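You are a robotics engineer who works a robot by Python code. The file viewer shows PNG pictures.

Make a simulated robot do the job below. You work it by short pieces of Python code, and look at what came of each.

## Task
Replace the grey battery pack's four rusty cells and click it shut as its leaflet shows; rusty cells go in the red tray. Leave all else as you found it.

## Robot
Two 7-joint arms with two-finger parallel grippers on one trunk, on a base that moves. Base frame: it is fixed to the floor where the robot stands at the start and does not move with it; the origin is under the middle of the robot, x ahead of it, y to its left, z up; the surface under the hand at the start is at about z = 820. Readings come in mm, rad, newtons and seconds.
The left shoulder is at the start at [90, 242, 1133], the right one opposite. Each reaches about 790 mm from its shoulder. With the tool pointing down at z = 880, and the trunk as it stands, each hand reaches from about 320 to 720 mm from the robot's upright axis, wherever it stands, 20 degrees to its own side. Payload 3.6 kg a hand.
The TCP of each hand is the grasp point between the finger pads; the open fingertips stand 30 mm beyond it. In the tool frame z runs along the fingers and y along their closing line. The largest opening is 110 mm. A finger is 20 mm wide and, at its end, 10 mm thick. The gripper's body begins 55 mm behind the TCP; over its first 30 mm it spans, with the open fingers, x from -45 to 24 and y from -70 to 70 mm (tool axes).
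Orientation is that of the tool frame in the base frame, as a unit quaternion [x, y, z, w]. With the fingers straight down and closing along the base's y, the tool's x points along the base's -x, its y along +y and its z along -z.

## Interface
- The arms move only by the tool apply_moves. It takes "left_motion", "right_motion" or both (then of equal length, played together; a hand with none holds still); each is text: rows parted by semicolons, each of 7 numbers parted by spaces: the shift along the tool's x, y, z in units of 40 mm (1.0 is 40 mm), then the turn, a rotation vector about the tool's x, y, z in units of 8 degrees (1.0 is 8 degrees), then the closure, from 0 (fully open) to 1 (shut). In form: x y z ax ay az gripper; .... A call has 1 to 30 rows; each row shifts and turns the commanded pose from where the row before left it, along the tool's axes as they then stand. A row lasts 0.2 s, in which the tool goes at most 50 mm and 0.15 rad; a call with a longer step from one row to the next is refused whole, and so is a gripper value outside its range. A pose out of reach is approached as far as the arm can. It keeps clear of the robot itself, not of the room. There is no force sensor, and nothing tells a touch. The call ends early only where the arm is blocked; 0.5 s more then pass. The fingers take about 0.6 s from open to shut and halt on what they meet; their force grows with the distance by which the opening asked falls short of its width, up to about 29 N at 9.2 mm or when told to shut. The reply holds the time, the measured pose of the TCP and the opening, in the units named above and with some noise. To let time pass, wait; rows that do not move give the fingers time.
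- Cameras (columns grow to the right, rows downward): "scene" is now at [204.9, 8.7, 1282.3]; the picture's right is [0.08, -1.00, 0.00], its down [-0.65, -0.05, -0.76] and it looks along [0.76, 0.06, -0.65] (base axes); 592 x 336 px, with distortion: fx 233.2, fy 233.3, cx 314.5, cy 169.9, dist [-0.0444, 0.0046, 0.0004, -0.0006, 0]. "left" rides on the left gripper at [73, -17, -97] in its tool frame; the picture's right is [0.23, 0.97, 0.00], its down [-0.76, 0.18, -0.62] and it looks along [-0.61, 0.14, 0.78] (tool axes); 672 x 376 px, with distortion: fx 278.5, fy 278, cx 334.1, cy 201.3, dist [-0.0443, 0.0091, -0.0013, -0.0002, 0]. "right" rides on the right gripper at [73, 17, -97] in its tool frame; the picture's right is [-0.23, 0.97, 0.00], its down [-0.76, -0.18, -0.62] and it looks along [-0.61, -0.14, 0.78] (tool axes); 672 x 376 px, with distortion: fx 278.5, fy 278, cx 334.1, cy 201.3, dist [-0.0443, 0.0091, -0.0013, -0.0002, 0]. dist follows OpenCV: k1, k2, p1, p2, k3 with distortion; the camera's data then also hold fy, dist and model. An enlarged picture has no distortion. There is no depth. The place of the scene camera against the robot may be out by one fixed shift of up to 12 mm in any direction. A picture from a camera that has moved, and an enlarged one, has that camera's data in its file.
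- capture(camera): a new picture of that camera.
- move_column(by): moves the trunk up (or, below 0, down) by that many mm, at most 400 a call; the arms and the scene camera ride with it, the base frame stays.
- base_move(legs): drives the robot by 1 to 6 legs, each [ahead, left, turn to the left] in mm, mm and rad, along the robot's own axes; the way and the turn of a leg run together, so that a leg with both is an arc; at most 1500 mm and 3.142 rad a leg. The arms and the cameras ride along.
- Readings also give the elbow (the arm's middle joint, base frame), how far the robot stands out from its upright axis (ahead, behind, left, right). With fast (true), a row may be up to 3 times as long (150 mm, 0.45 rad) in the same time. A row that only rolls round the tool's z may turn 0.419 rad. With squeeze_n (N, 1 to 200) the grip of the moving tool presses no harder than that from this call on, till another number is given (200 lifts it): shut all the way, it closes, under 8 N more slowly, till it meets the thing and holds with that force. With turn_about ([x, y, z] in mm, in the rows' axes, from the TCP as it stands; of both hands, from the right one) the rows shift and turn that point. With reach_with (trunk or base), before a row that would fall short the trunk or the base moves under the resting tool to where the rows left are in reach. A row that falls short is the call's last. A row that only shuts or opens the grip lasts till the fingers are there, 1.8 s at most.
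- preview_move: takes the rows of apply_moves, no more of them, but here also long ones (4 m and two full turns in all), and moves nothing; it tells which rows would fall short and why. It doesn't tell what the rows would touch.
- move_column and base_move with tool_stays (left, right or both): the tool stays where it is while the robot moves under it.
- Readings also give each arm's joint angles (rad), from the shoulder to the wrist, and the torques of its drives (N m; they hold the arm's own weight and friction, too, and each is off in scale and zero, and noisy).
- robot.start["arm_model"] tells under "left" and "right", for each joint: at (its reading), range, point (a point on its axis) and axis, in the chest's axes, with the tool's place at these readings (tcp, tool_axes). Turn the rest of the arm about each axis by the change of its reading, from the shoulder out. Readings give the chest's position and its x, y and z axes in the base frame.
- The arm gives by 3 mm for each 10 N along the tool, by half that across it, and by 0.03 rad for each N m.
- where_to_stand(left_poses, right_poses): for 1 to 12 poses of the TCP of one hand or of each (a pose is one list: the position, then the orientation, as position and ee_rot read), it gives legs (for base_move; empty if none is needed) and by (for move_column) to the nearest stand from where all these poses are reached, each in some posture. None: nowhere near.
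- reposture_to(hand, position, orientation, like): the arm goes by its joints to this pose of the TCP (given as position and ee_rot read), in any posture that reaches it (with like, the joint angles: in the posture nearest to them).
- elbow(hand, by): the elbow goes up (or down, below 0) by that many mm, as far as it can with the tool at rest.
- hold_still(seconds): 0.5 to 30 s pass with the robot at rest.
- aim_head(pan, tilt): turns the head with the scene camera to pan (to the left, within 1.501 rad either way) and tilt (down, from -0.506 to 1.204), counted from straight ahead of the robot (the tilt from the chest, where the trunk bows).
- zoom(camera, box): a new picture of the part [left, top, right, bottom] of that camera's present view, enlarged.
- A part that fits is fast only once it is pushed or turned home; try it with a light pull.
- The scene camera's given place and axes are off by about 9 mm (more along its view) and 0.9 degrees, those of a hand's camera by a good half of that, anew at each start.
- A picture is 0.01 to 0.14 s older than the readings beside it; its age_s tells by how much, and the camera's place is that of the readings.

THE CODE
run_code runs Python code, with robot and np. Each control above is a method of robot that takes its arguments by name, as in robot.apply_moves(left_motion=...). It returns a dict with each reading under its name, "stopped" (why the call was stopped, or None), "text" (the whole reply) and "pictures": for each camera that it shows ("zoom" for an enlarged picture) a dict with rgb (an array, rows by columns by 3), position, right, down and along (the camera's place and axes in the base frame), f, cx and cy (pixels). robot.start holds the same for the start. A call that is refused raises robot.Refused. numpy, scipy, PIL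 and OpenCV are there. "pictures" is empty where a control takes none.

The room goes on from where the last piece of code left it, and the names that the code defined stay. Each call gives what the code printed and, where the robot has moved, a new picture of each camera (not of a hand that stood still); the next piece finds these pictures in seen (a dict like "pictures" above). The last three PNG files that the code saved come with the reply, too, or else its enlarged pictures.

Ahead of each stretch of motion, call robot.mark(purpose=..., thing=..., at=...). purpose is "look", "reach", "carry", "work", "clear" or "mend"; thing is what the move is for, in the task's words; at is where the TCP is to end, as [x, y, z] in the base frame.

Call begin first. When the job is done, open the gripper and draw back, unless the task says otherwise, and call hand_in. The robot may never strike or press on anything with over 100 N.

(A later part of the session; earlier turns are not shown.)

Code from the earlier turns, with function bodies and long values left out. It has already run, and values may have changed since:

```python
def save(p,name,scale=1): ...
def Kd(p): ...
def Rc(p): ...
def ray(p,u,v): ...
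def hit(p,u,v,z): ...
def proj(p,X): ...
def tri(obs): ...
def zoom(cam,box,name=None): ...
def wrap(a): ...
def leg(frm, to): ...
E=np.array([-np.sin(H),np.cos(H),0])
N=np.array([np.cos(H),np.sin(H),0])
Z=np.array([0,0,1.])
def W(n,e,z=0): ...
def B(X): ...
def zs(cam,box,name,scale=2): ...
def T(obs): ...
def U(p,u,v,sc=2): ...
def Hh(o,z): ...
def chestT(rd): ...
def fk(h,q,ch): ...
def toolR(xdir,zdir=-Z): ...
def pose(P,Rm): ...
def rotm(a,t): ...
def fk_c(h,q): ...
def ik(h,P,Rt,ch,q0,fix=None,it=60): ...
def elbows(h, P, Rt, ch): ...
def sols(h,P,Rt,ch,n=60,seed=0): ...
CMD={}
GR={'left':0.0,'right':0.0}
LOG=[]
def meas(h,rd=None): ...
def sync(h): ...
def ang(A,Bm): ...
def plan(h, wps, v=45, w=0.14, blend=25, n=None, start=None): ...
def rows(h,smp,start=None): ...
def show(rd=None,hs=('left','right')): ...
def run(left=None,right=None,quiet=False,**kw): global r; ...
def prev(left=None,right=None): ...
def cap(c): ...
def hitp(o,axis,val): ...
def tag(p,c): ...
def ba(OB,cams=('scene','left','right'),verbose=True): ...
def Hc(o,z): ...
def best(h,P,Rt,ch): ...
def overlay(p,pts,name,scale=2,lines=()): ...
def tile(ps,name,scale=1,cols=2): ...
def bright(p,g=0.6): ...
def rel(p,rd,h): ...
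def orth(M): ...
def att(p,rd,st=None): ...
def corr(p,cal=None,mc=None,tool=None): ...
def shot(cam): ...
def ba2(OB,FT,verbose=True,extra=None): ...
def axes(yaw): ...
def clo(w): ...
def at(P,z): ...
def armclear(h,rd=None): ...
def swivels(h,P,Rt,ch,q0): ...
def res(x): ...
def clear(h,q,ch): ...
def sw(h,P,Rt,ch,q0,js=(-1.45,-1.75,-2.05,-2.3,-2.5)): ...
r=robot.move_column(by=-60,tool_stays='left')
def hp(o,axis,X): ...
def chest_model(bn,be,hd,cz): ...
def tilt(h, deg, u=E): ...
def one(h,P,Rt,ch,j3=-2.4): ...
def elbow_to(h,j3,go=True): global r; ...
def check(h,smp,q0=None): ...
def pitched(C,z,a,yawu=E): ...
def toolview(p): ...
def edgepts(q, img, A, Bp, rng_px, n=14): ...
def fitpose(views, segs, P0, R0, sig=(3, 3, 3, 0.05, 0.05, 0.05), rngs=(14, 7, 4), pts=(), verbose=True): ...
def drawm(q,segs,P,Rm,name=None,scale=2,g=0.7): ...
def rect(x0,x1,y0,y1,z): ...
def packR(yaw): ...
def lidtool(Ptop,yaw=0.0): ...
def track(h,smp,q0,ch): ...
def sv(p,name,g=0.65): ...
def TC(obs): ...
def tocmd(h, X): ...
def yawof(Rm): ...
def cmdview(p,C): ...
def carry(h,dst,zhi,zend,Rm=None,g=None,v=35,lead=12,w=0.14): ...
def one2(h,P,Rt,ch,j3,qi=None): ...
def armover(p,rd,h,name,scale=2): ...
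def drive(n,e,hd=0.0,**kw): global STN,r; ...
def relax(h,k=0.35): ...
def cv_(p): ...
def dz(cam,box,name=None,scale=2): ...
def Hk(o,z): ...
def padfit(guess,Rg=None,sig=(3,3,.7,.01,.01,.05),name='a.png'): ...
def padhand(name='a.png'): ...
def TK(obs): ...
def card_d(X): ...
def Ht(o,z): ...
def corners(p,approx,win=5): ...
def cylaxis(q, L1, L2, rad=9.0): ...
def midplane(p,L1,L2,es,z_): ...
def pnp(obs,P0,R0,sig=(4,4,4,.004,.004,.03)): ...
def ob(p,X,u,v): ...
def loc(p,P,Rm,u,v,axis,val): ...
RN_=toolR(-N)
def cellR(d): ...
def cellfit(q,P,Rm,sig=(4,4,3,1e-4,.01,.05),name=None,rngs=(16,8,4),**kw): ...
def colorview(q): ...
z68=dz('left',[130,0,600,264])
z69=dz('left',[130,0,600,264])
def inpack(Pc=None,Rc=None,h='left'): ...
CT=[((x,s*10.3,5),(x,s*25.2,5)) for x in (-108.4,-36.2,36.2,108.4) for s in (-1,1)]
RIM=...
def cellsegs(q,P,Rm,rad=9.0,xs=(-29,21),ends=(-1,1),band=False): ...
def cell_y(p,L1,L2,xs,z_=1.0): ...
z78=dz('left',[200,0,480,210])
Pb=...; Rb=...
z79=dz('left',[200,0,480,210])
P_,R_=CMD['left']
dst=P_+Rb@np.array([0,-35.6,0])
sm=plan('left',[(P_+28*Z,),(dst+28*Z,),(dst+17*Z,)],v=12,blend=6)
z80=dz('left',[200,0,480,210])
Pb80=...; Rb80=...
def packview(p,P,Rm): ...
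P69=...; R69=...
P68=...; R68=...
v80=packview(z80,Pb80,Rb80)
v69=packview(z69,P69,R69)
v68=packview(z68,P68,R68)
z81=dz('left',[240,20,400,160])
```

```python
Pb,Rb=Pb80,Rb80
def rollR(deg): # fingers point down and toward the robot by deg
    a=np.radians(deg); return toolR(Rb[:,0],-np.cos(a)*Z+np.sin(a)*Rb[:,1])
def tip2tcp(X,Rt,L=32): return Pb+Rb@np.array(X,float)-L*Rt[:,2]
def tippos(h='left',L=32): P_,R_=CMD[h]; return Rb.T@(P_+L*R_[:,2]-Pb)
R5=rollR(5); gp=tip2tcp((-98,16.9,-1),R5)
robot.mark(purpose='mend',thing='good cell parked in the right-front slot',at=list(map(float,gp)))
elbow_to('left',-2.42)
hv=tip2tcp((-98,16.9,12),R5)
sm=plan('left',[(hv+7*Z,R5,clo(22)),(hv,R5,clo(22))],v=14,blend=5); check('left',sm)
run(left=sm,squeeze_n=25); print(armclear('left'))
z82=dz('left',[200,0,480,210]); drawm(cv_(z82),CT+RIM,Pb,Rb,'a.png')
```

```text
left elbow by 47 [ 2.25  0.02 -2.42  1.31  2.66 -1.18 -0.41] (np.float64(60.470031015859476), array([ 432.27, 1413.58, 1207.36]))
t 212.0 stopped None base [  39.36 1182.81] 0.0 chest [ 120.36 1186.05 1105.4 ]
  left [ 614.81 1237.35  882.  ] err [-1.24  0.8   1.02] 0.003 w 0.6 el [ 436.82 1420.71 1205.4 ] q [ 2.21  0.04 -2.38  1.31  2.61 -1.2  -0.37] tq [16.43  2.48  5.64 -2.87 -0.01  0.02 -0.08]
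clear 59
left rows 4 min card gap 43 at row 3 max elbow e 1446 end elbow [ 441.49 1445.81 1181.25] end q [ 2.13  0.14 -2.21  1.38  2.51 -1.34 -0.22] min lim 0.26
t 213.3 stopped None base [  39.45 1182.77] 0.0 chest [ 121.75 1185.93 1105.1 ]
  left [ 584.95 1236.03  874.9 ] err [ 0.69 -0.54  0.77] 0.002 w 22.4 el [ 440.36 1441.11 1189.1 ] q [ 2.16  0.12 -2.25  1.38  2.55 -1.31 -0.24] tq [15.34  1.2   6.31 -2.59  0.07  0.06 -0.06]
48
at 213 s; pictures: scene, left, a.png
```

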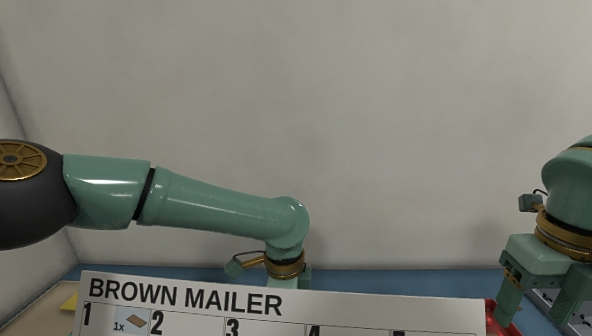

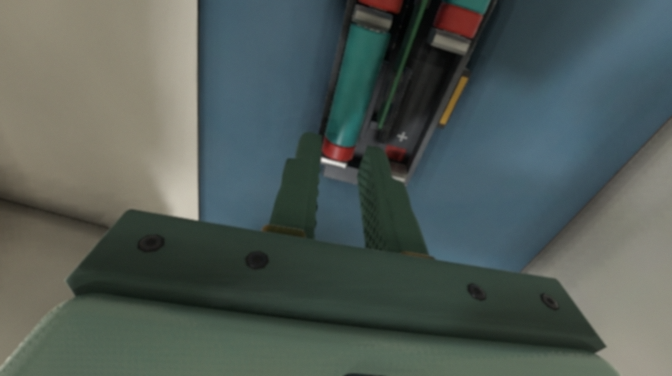

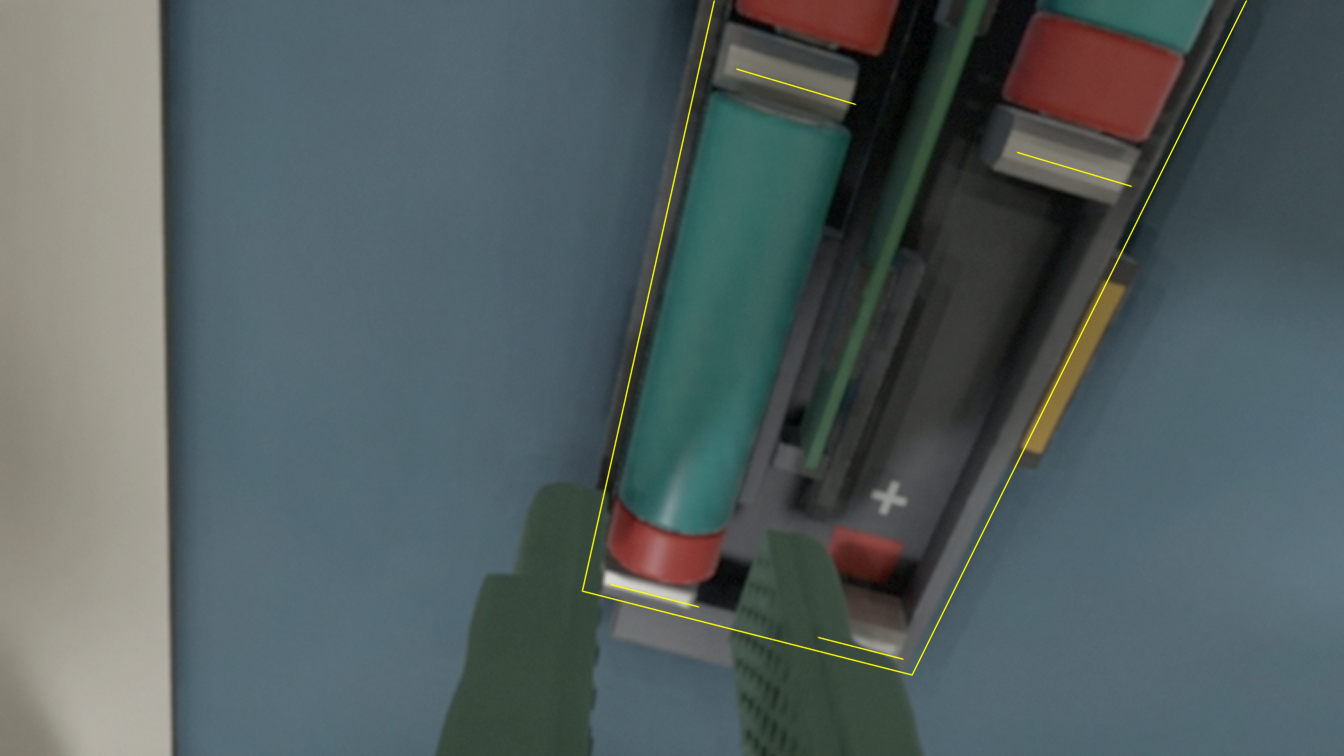

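```python
Pb,Rb=pnp([ob(z82,(-36.2,25.2,5),728,59),ob(z82,(-36.2,10.3,5),848,94),ob(z82,(-36.2,-10.3,5),1005,143),ob(z82,(-36.2,-25.2,5),1121,175),ob(z82,(-88.2,-17.1,-9),889,497),ob(z82,(-108.4,25.2,5),605,578),ob(z82,(-108.4,10.3,5),692,599)],Pb,Rb,sig=(4,4,4,.004,.004,.01))
print('tips',tippos()); print(cell_y(z82,[(708,112),(620,495)],[(847,148),(728,520)],[-45,-97]))
gp=tip2tcp((-98,17.0,-2.0),R5); print(B(gp))
sm=plan('left',[(at(gp,gp[2]+8),),(gp,)],v=5,blend=1); check('left',sm)
run(left=sm)
z83=dz('left',[200,0,480,210]); drawm(cv_(z83),CT+RIM,Pb,Rb,'a.png')
```

```text
pnp [ 598.14 1335.05  829.45] yaw 0.51 tilt [-0.01  0.16] res [-0.3  0.2 -0.8  0.3  1.4 -0.4  0.5  0.5 -0.6 -0.7 -0.  -0.5  0.3  0.2]
tips [-98.61  15.72  12.78]
[(-45, 17.01, 'r', 9.07), (-97, 17.09, 'r', 8.82)]
[ 583.07 1237.17  859.35]
left rows 4 min card gap 33 at row 3 max elbow e 1448 end elbow [ 445.53 1448.31 1169.77] end q [ 2.09  0.14 -2.2   1.39  2.46 -1.33 -0.2 ] min lim 0.34
t 214.4 stopped None base [  39.45 1182.77] 0.0 chest [ 121.57 1186.02 1105.  ]
  left [ 582.99 1238.64  863.  ] err [-0.08  1.47  3.65] 0.004 w 22.2 el [ 445.81 1455.36 1167.5 ] q [ 2.07  0.17 -2.14  1.39  2.43 -1.39 -0.16] tq [14.    0.54  5.8  -2.03 -0.27  0.19 -0.1 ]
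at 214 s; pictures: scene, left, a.png
```

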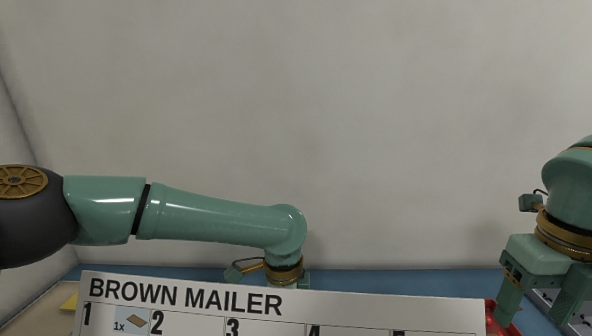

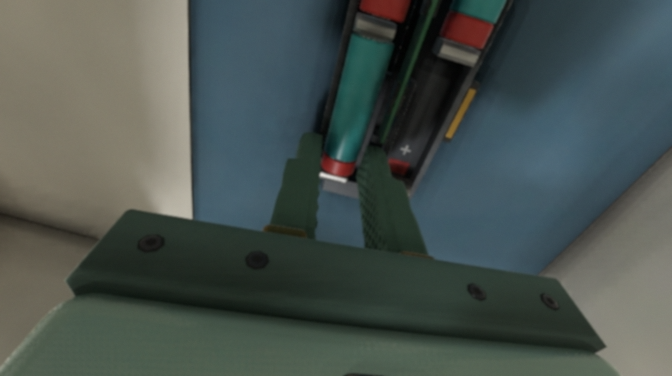

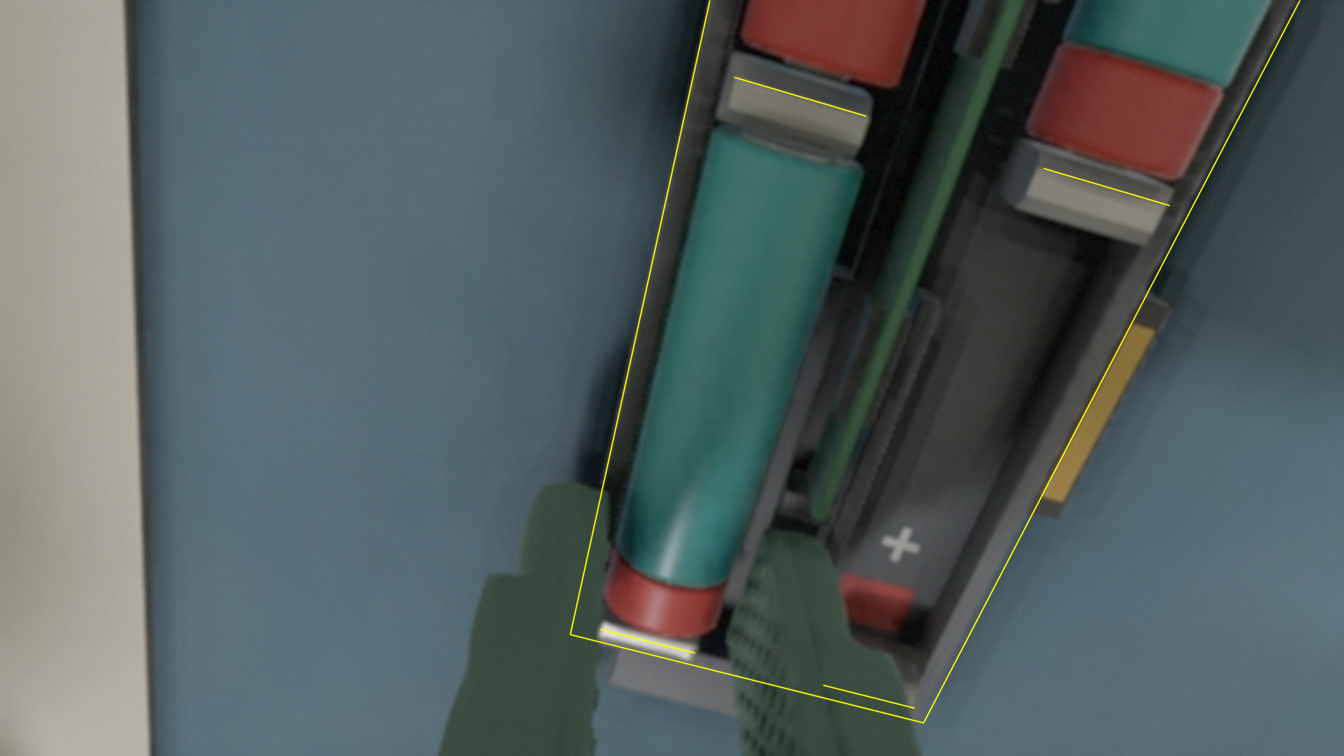

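```python
Pb83,Rb83=pnp([ob(z83,(-36.2,25.2,5),733,92),ob(z83,(-36.2,10.3,5),861,129),ob(z83,(-36.2,-10.3,5),1027,182),ob(z83,(-36.2,-25.2,5),1151,216),ob(z83,(-88.2,-17.1,-9),901,544),ob(z83,(-108.4,25.2,5),600,630),ob(z83,(-108.4,10.3,5),693,652)],Pb,Rb,sig=(4,4,4,.004,.004,.01))
P_,R_=CMD['left']; print('tips',Rb83.T@(P_+32*R_[:,2]-Pb83))
# relative change of the tool against the pack between the pictures, by dense feature matching
def feats(p):
    return {k:v for k,v in p.items() if k in ()}
z84=dz('left',[280,100,410,200]); sv(z84,'a.png',0.5)
print(LOG[-1]['left_joint torques'],LOG[-2]['left_joint torques'])
for i in range(5):
    c=robot.capture(camera='left'); print(B(c['left_position']) if 'left_position' in c else list(c.keys())[:30]); 
    if 'left_position' not in c: break
```

```text
pnp [ 598.37 1333.35  826.18] yaw 0.59 tilt [0.01 0.34] res [-0.7  0.2 -0.9  0.5  2.3 -0.5  1.3  0.5 -1.3 -0.6  0.3 -0.6  0.   0.1]
tips [-96.34  17.09   0.71]
[14.0, 0.54, 5.8, -2.03, -0.27, 0.19, -0.1] [15.34, 1.2, 6.31, -2.59, 0.07, 0.06, -0.06]
['stopped', 'text', 'taken', 'pictures']
at 214 s; pictures: a.png
```

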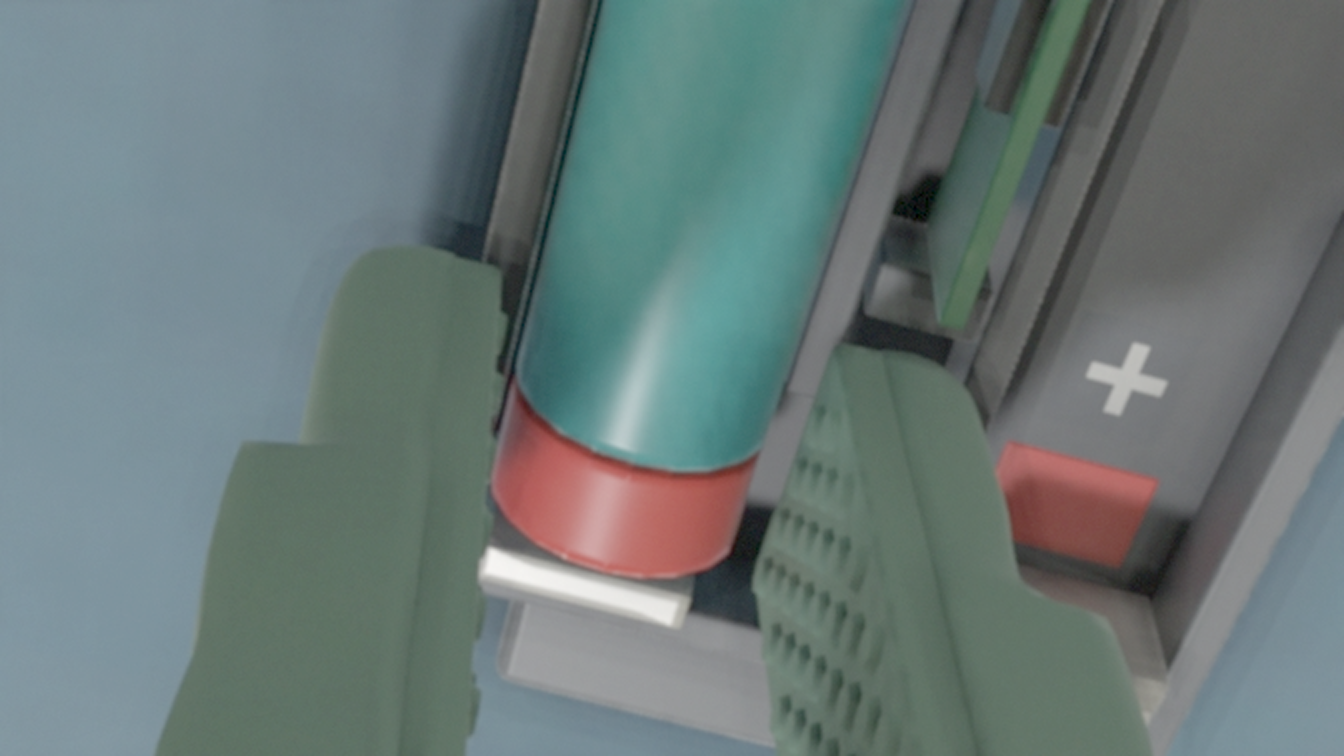

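```python
P_,R_=CMD['left']; Tp=P_+32*R_[:,2]; R0_=rollR(0.5); P1=Tp-32*R0_[:,2]
run(left=[(P1,R0_,GR['left']),(P1,R0_,GR['left'])])
z85=dz('left',[280,100,410,200]); sv(z85,'a.png',0.5)
```

```text
t 215.2 stopped None base [  39.45 1182.77] 0.0 chest [ 120.45 1186.   1105.4 ]
  left [ 581.47 1239.16  862.8 ] err [0.9  1.96 3.33] 0.003 w 22.7 el [ 444.37 1469.61 1163.5 ] q [ 2.06  0.21 -2.1   1.48  2.28 -1.34 -0.07] tq [12.54  0.02  5.91 -0.64  0.28  0.16 -0.12]
at 215 s; pictures: scene, left, a.png
```

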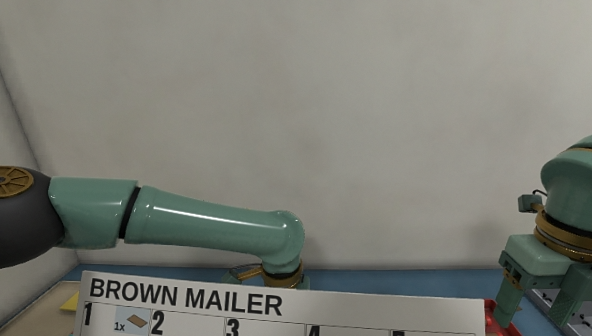

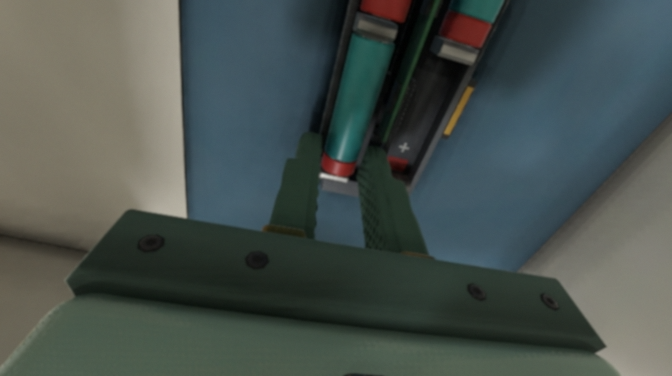

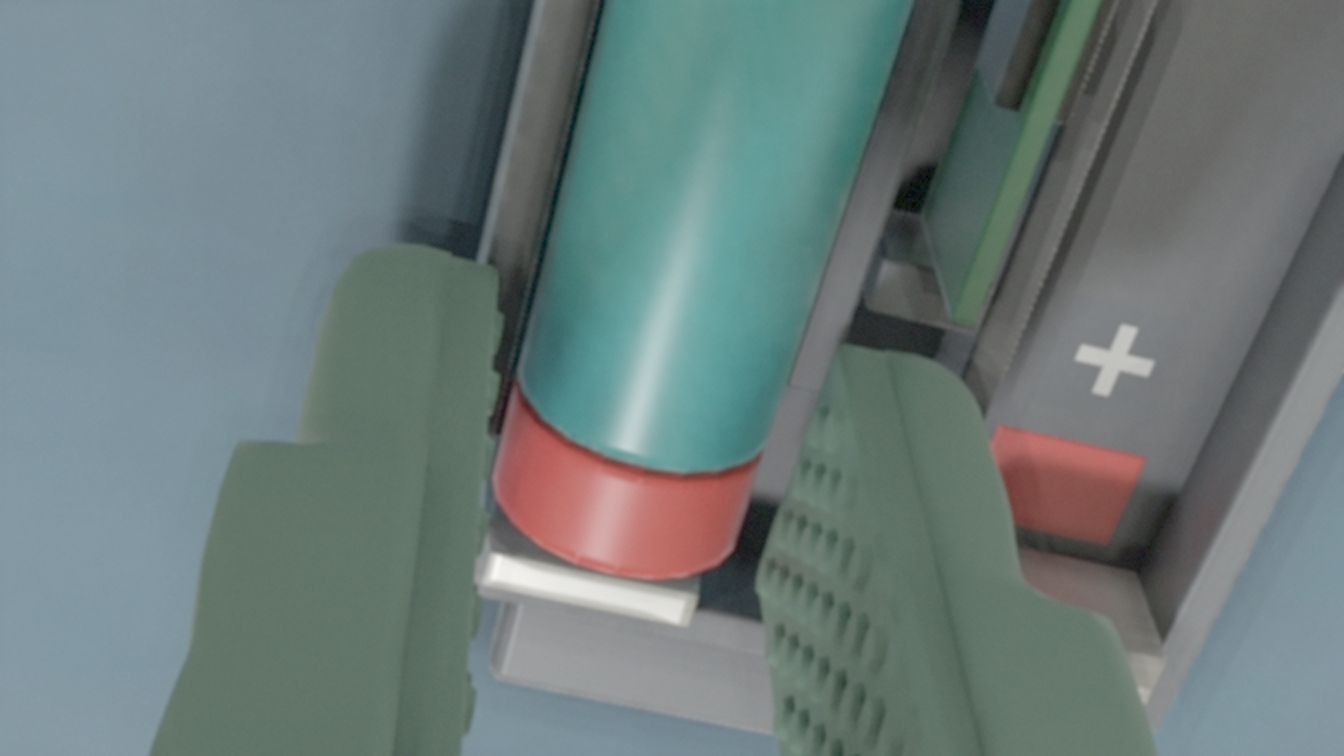

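```python
P_,R_=CMD['left']
run(left=[(P_+0.6*Z,R_,1.0)],squeeze_n=22)
z86=dz('left',[200,0,480,210]); sv(z86,'b.png')
if 16.5<r['left_gripper_width']<18.5:
    robot.mark(purpose='carry',thing='good cell back into the right-back slot',at=list(map(float,at(P_,863)+Rb@np.array([0,-34.5,0]))))
    run(left=plan('left',[(P_+15*Z,)],v=5))
    z87=dz('left',[200,0,480,210]); sv(z87,'a.png')
```

```text
t 215.8 stopped None base [  39.45 1182.77] 0.0 chest [ 120.   1186.22 1105.4 ]
  left [ 580.98 1238.84  862.9 ] err [0.41 1.64 2.83] 0.002 w 17.3 el [ 444.28 1466.88 1165.  ] q [ 2.06  0.21 -2.1   1.48  2.29 -1.35 -0.07] tq [12.83 -0.48  6.76 -1.29  0.07  0.61 -0.1 ]
t 217.1 stopped None base [  39.45 1182.77] 0.0 chest [ 120.77 1185.96 1105.3 ]
  left [ 580.19 1237.89  875.3 ] err [-0.38  0.69  0.83] 0.003 w 17.3 el [ 442.7 1467.3 1175. ] q [ 2.09  0.21 -2.09  1.49  2.31 -1.37 -0.07] tq [15.7   0.6   7.54 -1.56  0.12 -0.08 -0.17]
at 217 s; pictures: scene, left, b.png, a.png
```

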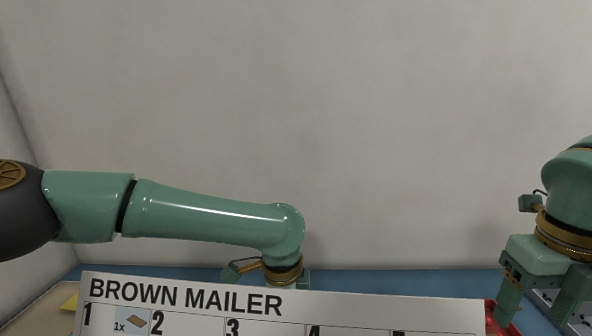

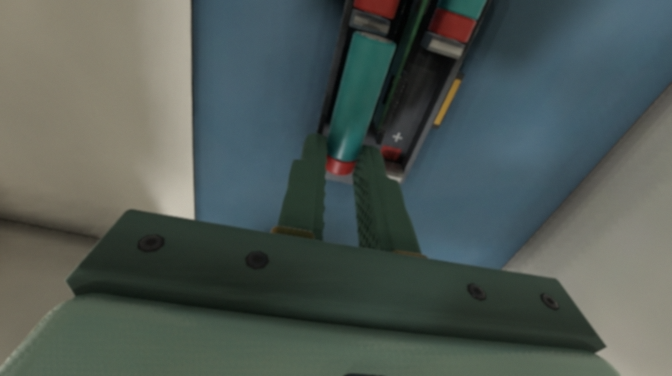

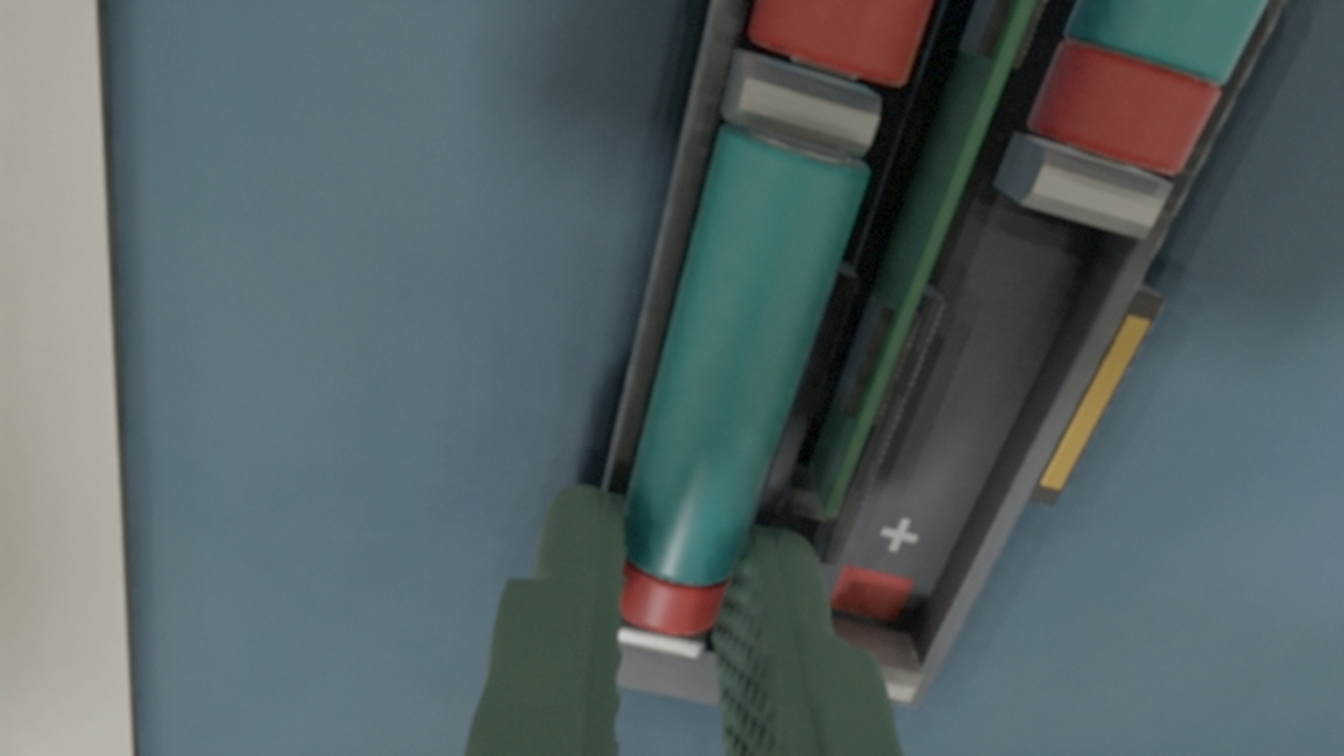

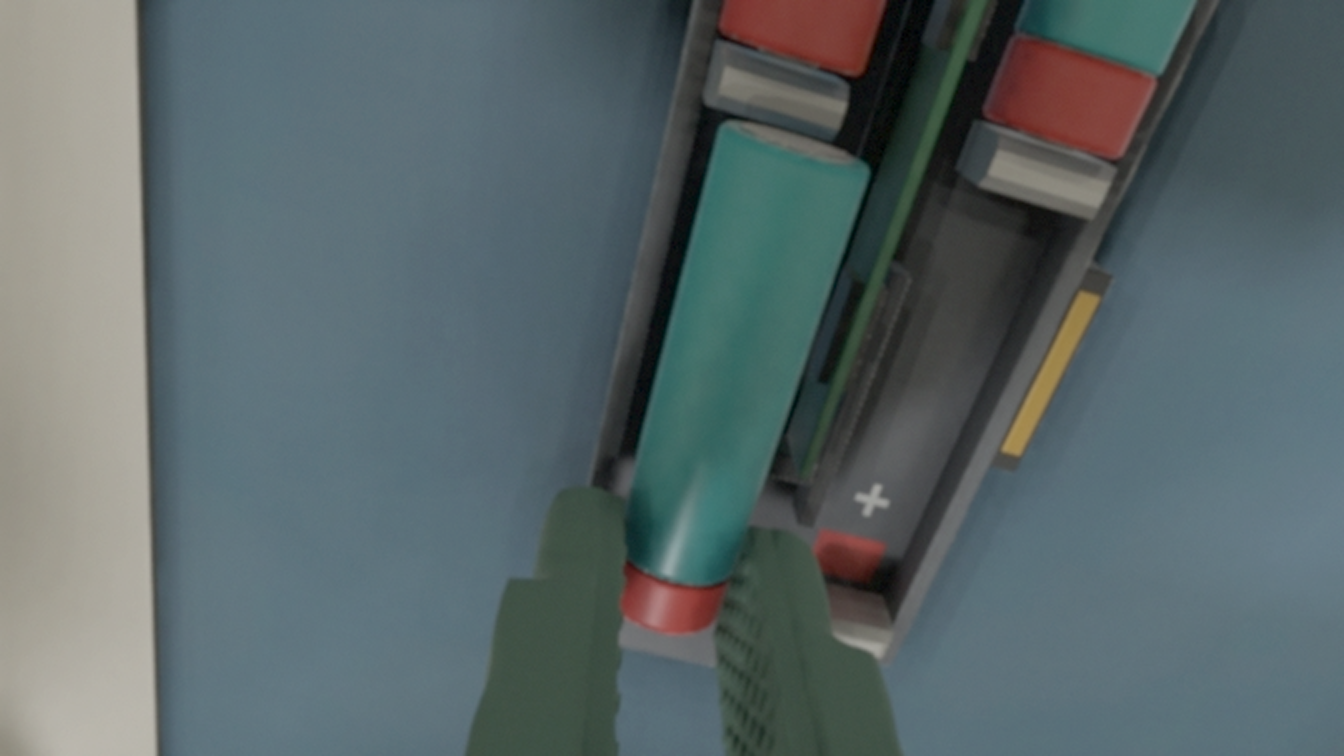

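```python
P_,R_=CMD['left']; dst=P_+Rb@np.array([0,-34.2,0])
sm=plan('left',[(at(P_,890),),(at(dst,890),),(at(dst,879),)],v=10,blend=6); check('left',sm)
run(left=sm); print(armclear('left'))
elbow_to('left',-2.4)
z88=dz('left',[200,0,480,210]); sv(z88,'a.png')
```

```text
left rows 8 min card gap 29 at row 7 max elbow e 1468 end elbow [ 446.83 1452.73 1157.94] end q [ 2.04  0.16 -2.07  1.3   2.37 -1.44 -0.17] min lim 0.47
t 219.1 stopped None base [  39.45 1182.77] 0.0 chest [ 120.86 1185.92 1105.3 ]
  left [ 615.75 1237.23  880.4 ] err [0.99 0.33 1.4 ] 0.002 w 17.3 el [ 448.6 1457.9 1160.2] q [ 2.04  0.17 -2.06  1.3   2.36 -1.45 -0.16] tq [17.16  1.2   7.07 -1.33 -0.03  0.05 -0.08]
29
left elbow by 48 [ 2.22  0.03 -2.4   1.3   2.64 -1.19 -0.39] (np.float64(60.4373956479455), array([ 434.56, 1417.12, 1205.49]))
t 220.2 stopped None base [  39.45 1182.77] 0.0 chest [ 120.55 1185.73 1103.3 ]
  left [ 615.32 1239.55  881.4 ] err [0.56 2.65 2.4 ] 0.003 w 17.3 el [ 432.49 1416.81 1208.3 ] q [ 2.23  0.03 -2.41  1.31  2.65 -1.19 -0.4 ] tq [15.82  2.45  5.59 -3.21 -0.05 -0.08 -0.07]
clear 60
at 220 s; pictures: scene, left, a.png
```

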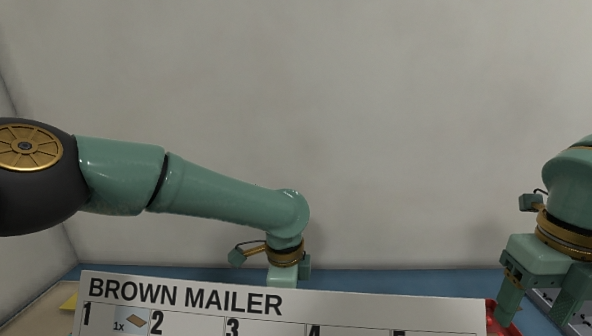

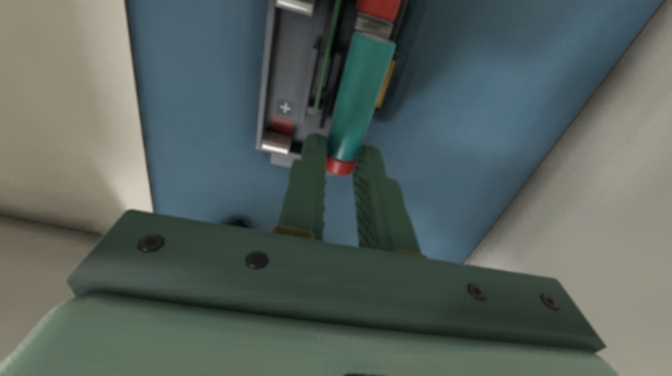

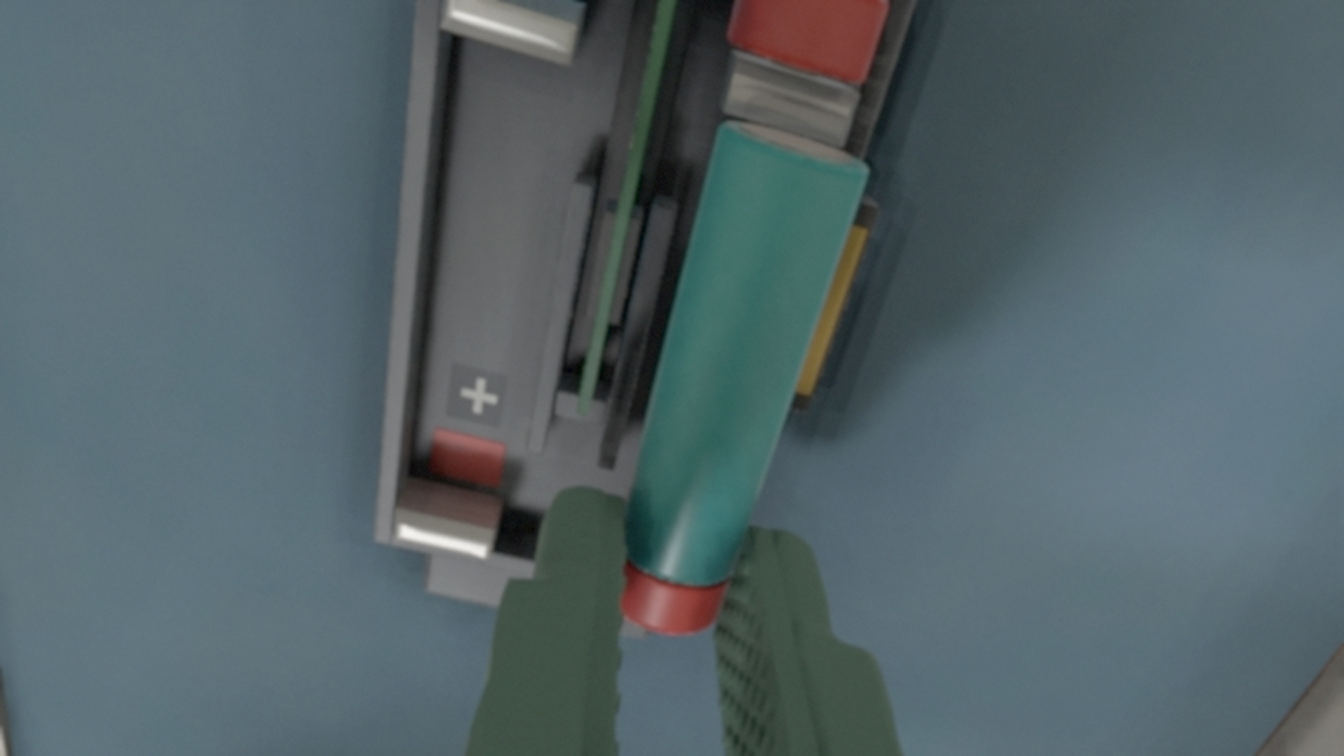

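```python
Pb,Rb=pnp([ob(z88,(-36.2,-10.3,5),734,87),ob(z88,(-36.2,-25.2,5),848,115),ob(z88,(-36.2,10.3,5),574,36),ob(z88,(-36.2,25.2,5),452,3),ob(z88,(-88.2,17.1,-9),479,395),ob(z88,(-108.4,25.2,5),398,530),ob(z88,(-108.4,10.3,5),487,551),ob(z88,(-113.9,29.7,0),375,541)],Pb,Rb,sig=(4,4,4,.004,.004,.01))
print('tips',tippos())
Rc0=np.array([[-1,0,0],[0,1,0],[0,0,-1.]]).T
def heldfit(p,P0,R0,name='a.png',sig=(2,.5,.5,1e-4,.02,.02),**kw):
    P,Rm=cellfit(toolview(p),np.array(P0,float),R0,rngs=(7,4,3),sig=sig,name=name,**kw); print('in hand',P,np.round(Rm[:,0],3)); return P,Rm
print(Ht(U(z88,793,152),23.3),Ht(U(z88,680,585),22.7),Ht(U(z88,668,632),23.3))
Pch,Rch=heldfit(z88,(24.3,0,31.7),Rc0,band=True,ends=(1,),xs=(-29,12))
X,d=inpack()
# the same cell while it still lay in the front slot
P86,R86=pnp([ob(z86,(-36.2,25.2,5),739,91),ob(z86,(-36.2,10.3,5),871,126),ob(z86,(-36.2,-10.3,5),1037,177),ob(z86,(-36.2,-25.2,5),1155,208),ob(z86,(-88.2,-17.1,-9),898,535),ob(z86,(-108.4,10.3,5),700,650)],Pb,Rb,sig=(4,4,4,.004,.004,.01))
P_,R_=z86['cmd']; print('was',R86.T@(P_+R_@Pch-P86),'tips',R86.T@(P_+32*R_[:,2]-P86))
```

```text
pnp [ 598.67 1333.08  828.63] yaw 1.18 tilt [-0.02  0.06] res [ 0.5 -0.5 -0.4  2.5 -0.3  0.4 -0.2 -1.6 -0.8 -0.1  0.3  0.5  0.8  0.1  0.3 -0.5]
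tips [-95.88 -17.9   18.04]
[56.83 -0.8  23.3 ] [ 1.54  0.62 22.7 ] [-7.01  0.99 23.3 ]
fit n 110 med 0.32 dx [-0.02 -0.01  0.05] deg [-0.    0.07  0.  ]
in hand [25.71 -0.24 28.66] [-1.   -0.    0.02]
cell in pack [-70.19 -17.41  21.44] dir [-1.   -0.01 -0.03] tips [-95.89 -17.93  20.04]
pnp [ 598.66 1333.93  827.8 ] yaw 0.39 tilt [-0.05  0.04] res [ 0.6 -0.2 -1.5  0.5  0.3 -0.7  0.1  0.6 -0.4 -0.9  0.   0.4]
was [-71.16  17.84   3.53] tips [-96.86  17.7    0.11]
at 220 s; pictures: a.png
```

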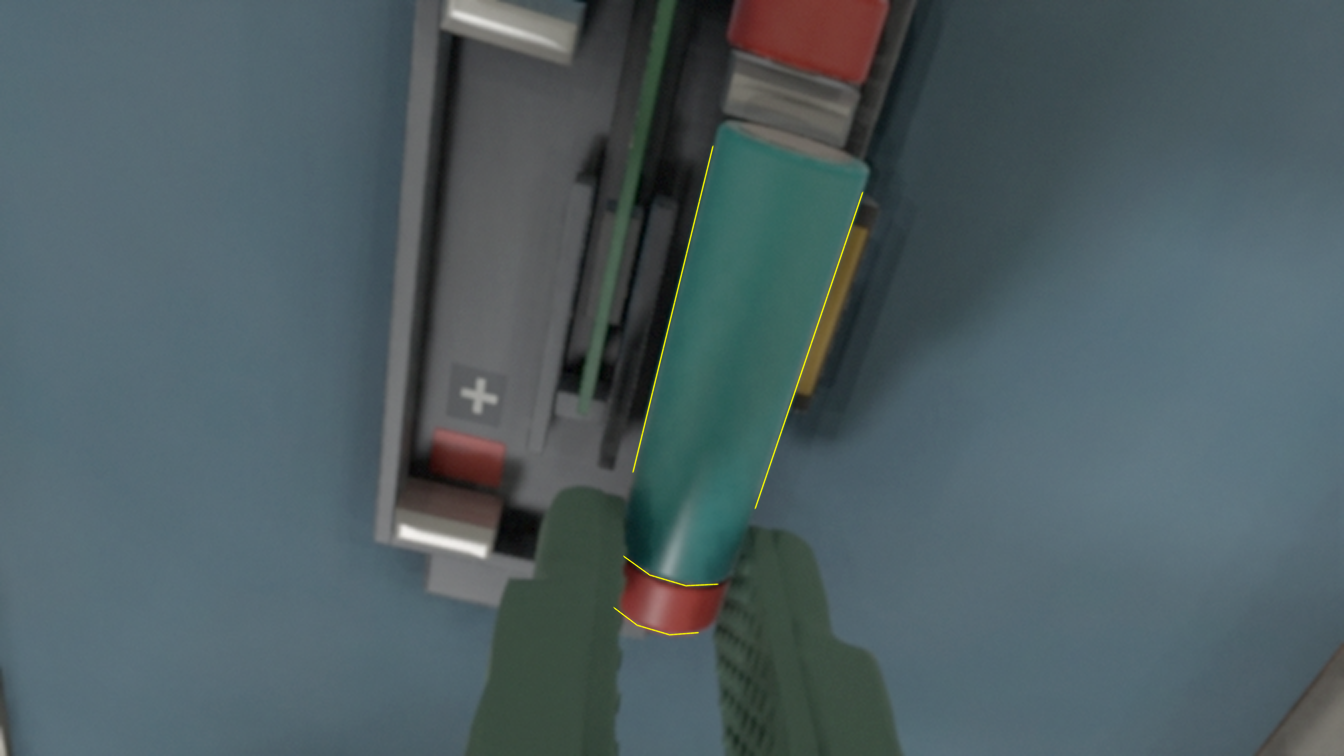

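```python
P_,R_=CMD['left']; R1=rotm(Z,-np.radians(0.4))@R_
print(np.degrees(yawof(R1)),np.degrees(yawof(R_)))
tg=tip2tcp((-96.7,-17.4,1.2),R1)
sm=plan('left',[(tg+12*Z,R1),(tg,R1)],v=6,blend=1); check('left',sm)
run(left=sm); print(armclear('left'))
z89=dz('left',[200,0,480,210]); sv(z89,'a.png')
```

```text
0.9072501625333155 0.5072501625333189
left rows 4 min card gap 37 at row 3 max elbow e 1435 end elbow [ 444.31 1435.08 1170.47] end q [ 2.1   0.1  -2.24  1.29  2.46 -1.29 -0.28] min lim 0.24
t 221.3 stopped None base [  39.45 1182.77] 0.0 chest [ 119.25 1186.03 1106.7 ]
  left [ 614.19 1236.54  864.4 ] err [-0.16  0.49  2.24] 0.004 w 17.3 el [ 440.97 1428.15 1189.2 ] q [ 2.15  0.06 -2.33  1.29  2.54 -1.22 -0.34] tq [15.84  2.28  5.64 -3.2  -0.21  0.09 -0.2 ]
46
at 221 s; pictures: scene, left, a.png
```

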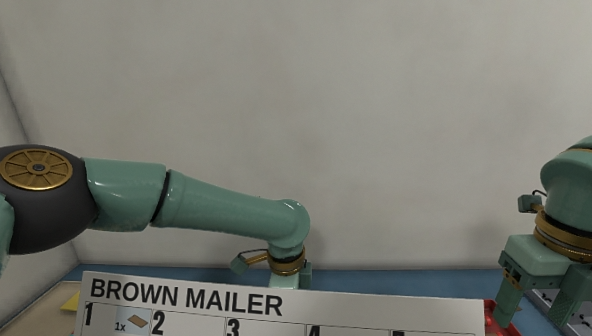

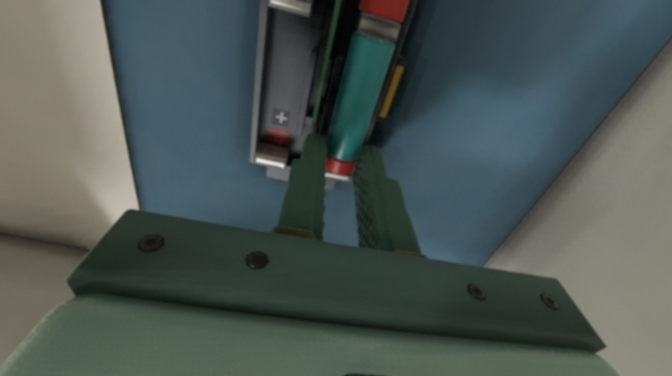

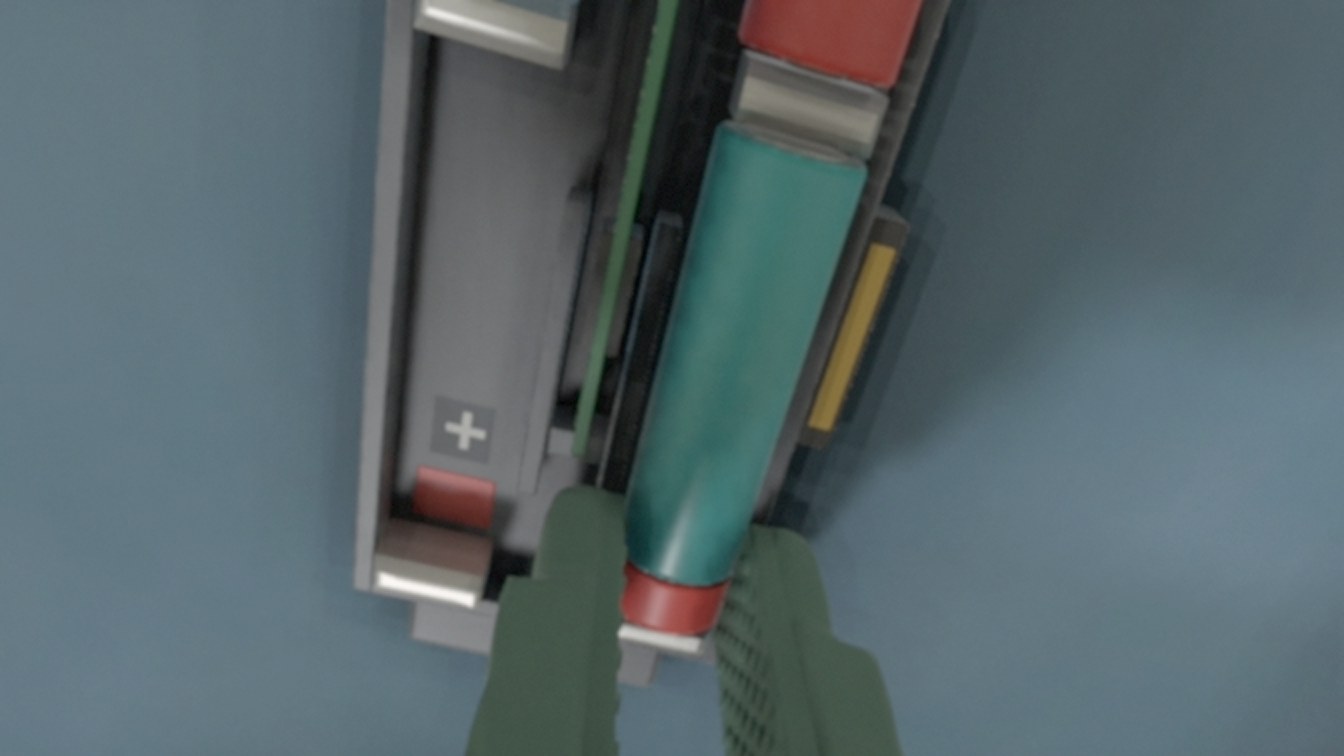

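```python
P_,R_=CMD['left']
robot.mark(purpose='clear',thing='good cell in the right-back slot',at=list(map(float,at(P_,885))))
run(left=[(P_,R_,clo(23)),(P_+4*Z,R_,clo(23)),(P_+20*Z,R_,clo(23))],quiet=True)
z90=dz('left',[200,0,480,210]); sv(z90,'b.png')
hv=W(546.5,1638.3,884)
robot.mark(purpose='reach',thing='new cell',at=list(map(float,at(hv,860))))
Rmid=toolR(np.cos(.6)*E-np.sin(.6)*N)
sm=plan('left',[(W(615,1275,930),None,clo(26)),(W(600,1480,935),Rmid,clo(28)),(W(548,1630,915),RN_,clo(28)),(hv,RN_,clo(28))],v=42,blend=30)
q=check('left',sm)
run(left=sm); print(armclear('left'))
z91=dz('left',[200,0,480,210]); sv(z91,'a.png')
```

```text
left rows 16 min card gap 56 at row 0 max elbow e 1709 end elbow [ 273.74 1708.72 1137.74] end q [ 2.23  1.19 -2.21  1.61  2.19 -1.58  0.82] min lim 0.28
t 226.6 stopped None base [  39.45 1182.77] 0.0 chest [ 120.89 1186.68 1104.3 ]
  left [ 546.29 1637.92  884.4 ] err [-0.21 -0.38  0.4 ] 0.006 w 27.4 el [ 270.92 1710.55 1134.6 ] q [ 2.19  1.2  -2.16  1.61  2.17 -1.61  0.84] tq [11.27 -3.56  8.15 -0.13  0.    0.   -0.09]
169
at 227 s; pictures: scene, left, b.png, a.png
```

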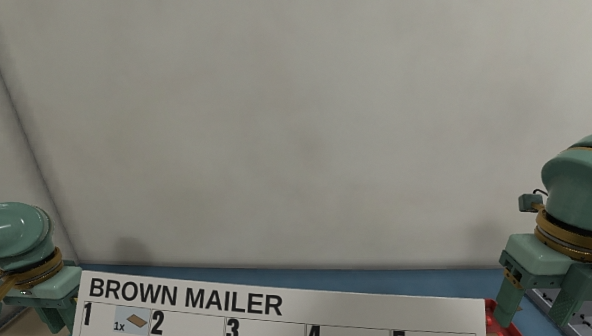

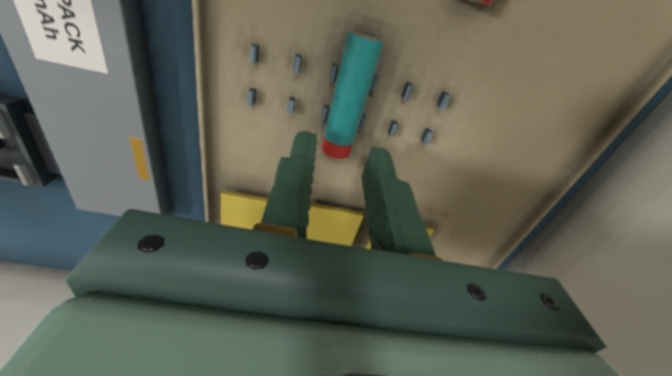

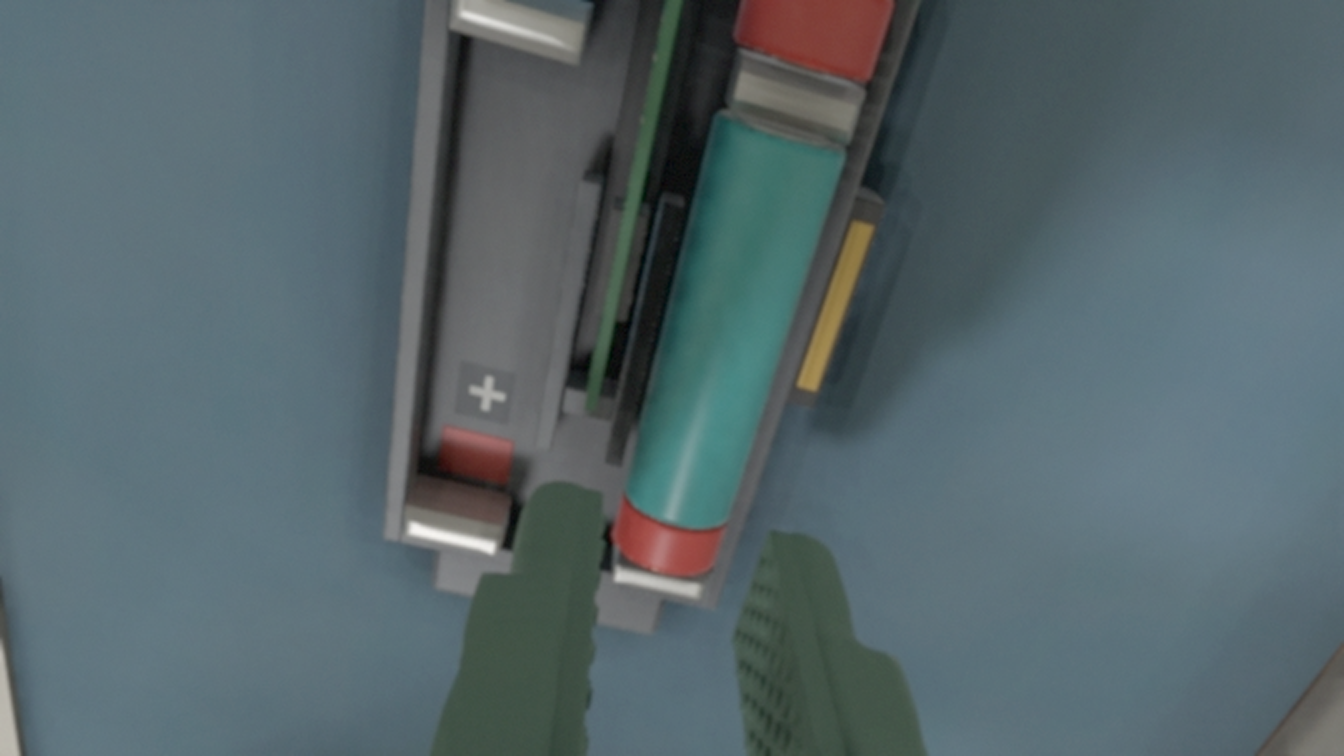

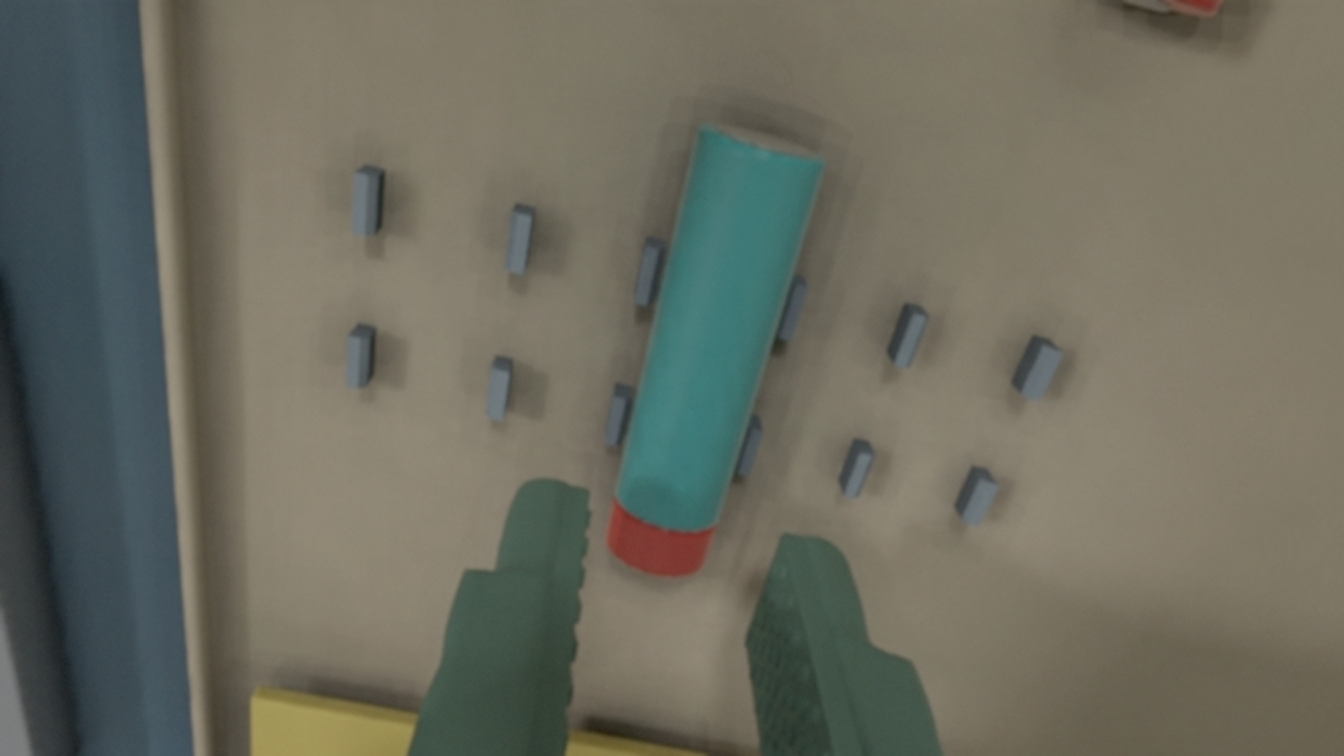

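```python
def traycell(p,guess,name='a.png',**kw):
    q=cv_(p); kw=dict(dict(band=True,ends=(1,),xs=(-29,19)),**kw)
    P,Rm=np.array(guess,float),cellR(N)
    for rg in (12,6,3):
        S=cellsegs(q,P,Rm,**kw); P,Rm=fitpose([q],S,P,Rm,sig=(3,3,.02,1e-4,1e-4,.03),rngs=(rg,),verbose=rg==3)
    drawm(q,cellsegs(q,P,Rm,**kw),P,Rm,name); print('cell',B(P),np.round(B(Rm[:,0]),3)); return P,Rm
a=Hk(U(z91,757,148),839.0); b=Hk(U(z91,657,574),839.0); print(a,b,b[0]-a[0])
Pn,Rn=traycell(z91,W((a[0]+b[0])/2+.5,(a[1]+b[1])/2,830.5))
```

```text
[ 492.54 1636.24  839.  ] [ 556.18 1638.39  839.  ] 63.64138251881849
fit n 112 med 0.18 dx [-0.   -0.01  0.  ] deg [0.   0.   0.04]
cell [ 525.   1637.94  830.5 ] [ 1.  0. -0.]
at 227 s; pictures: a.png
```

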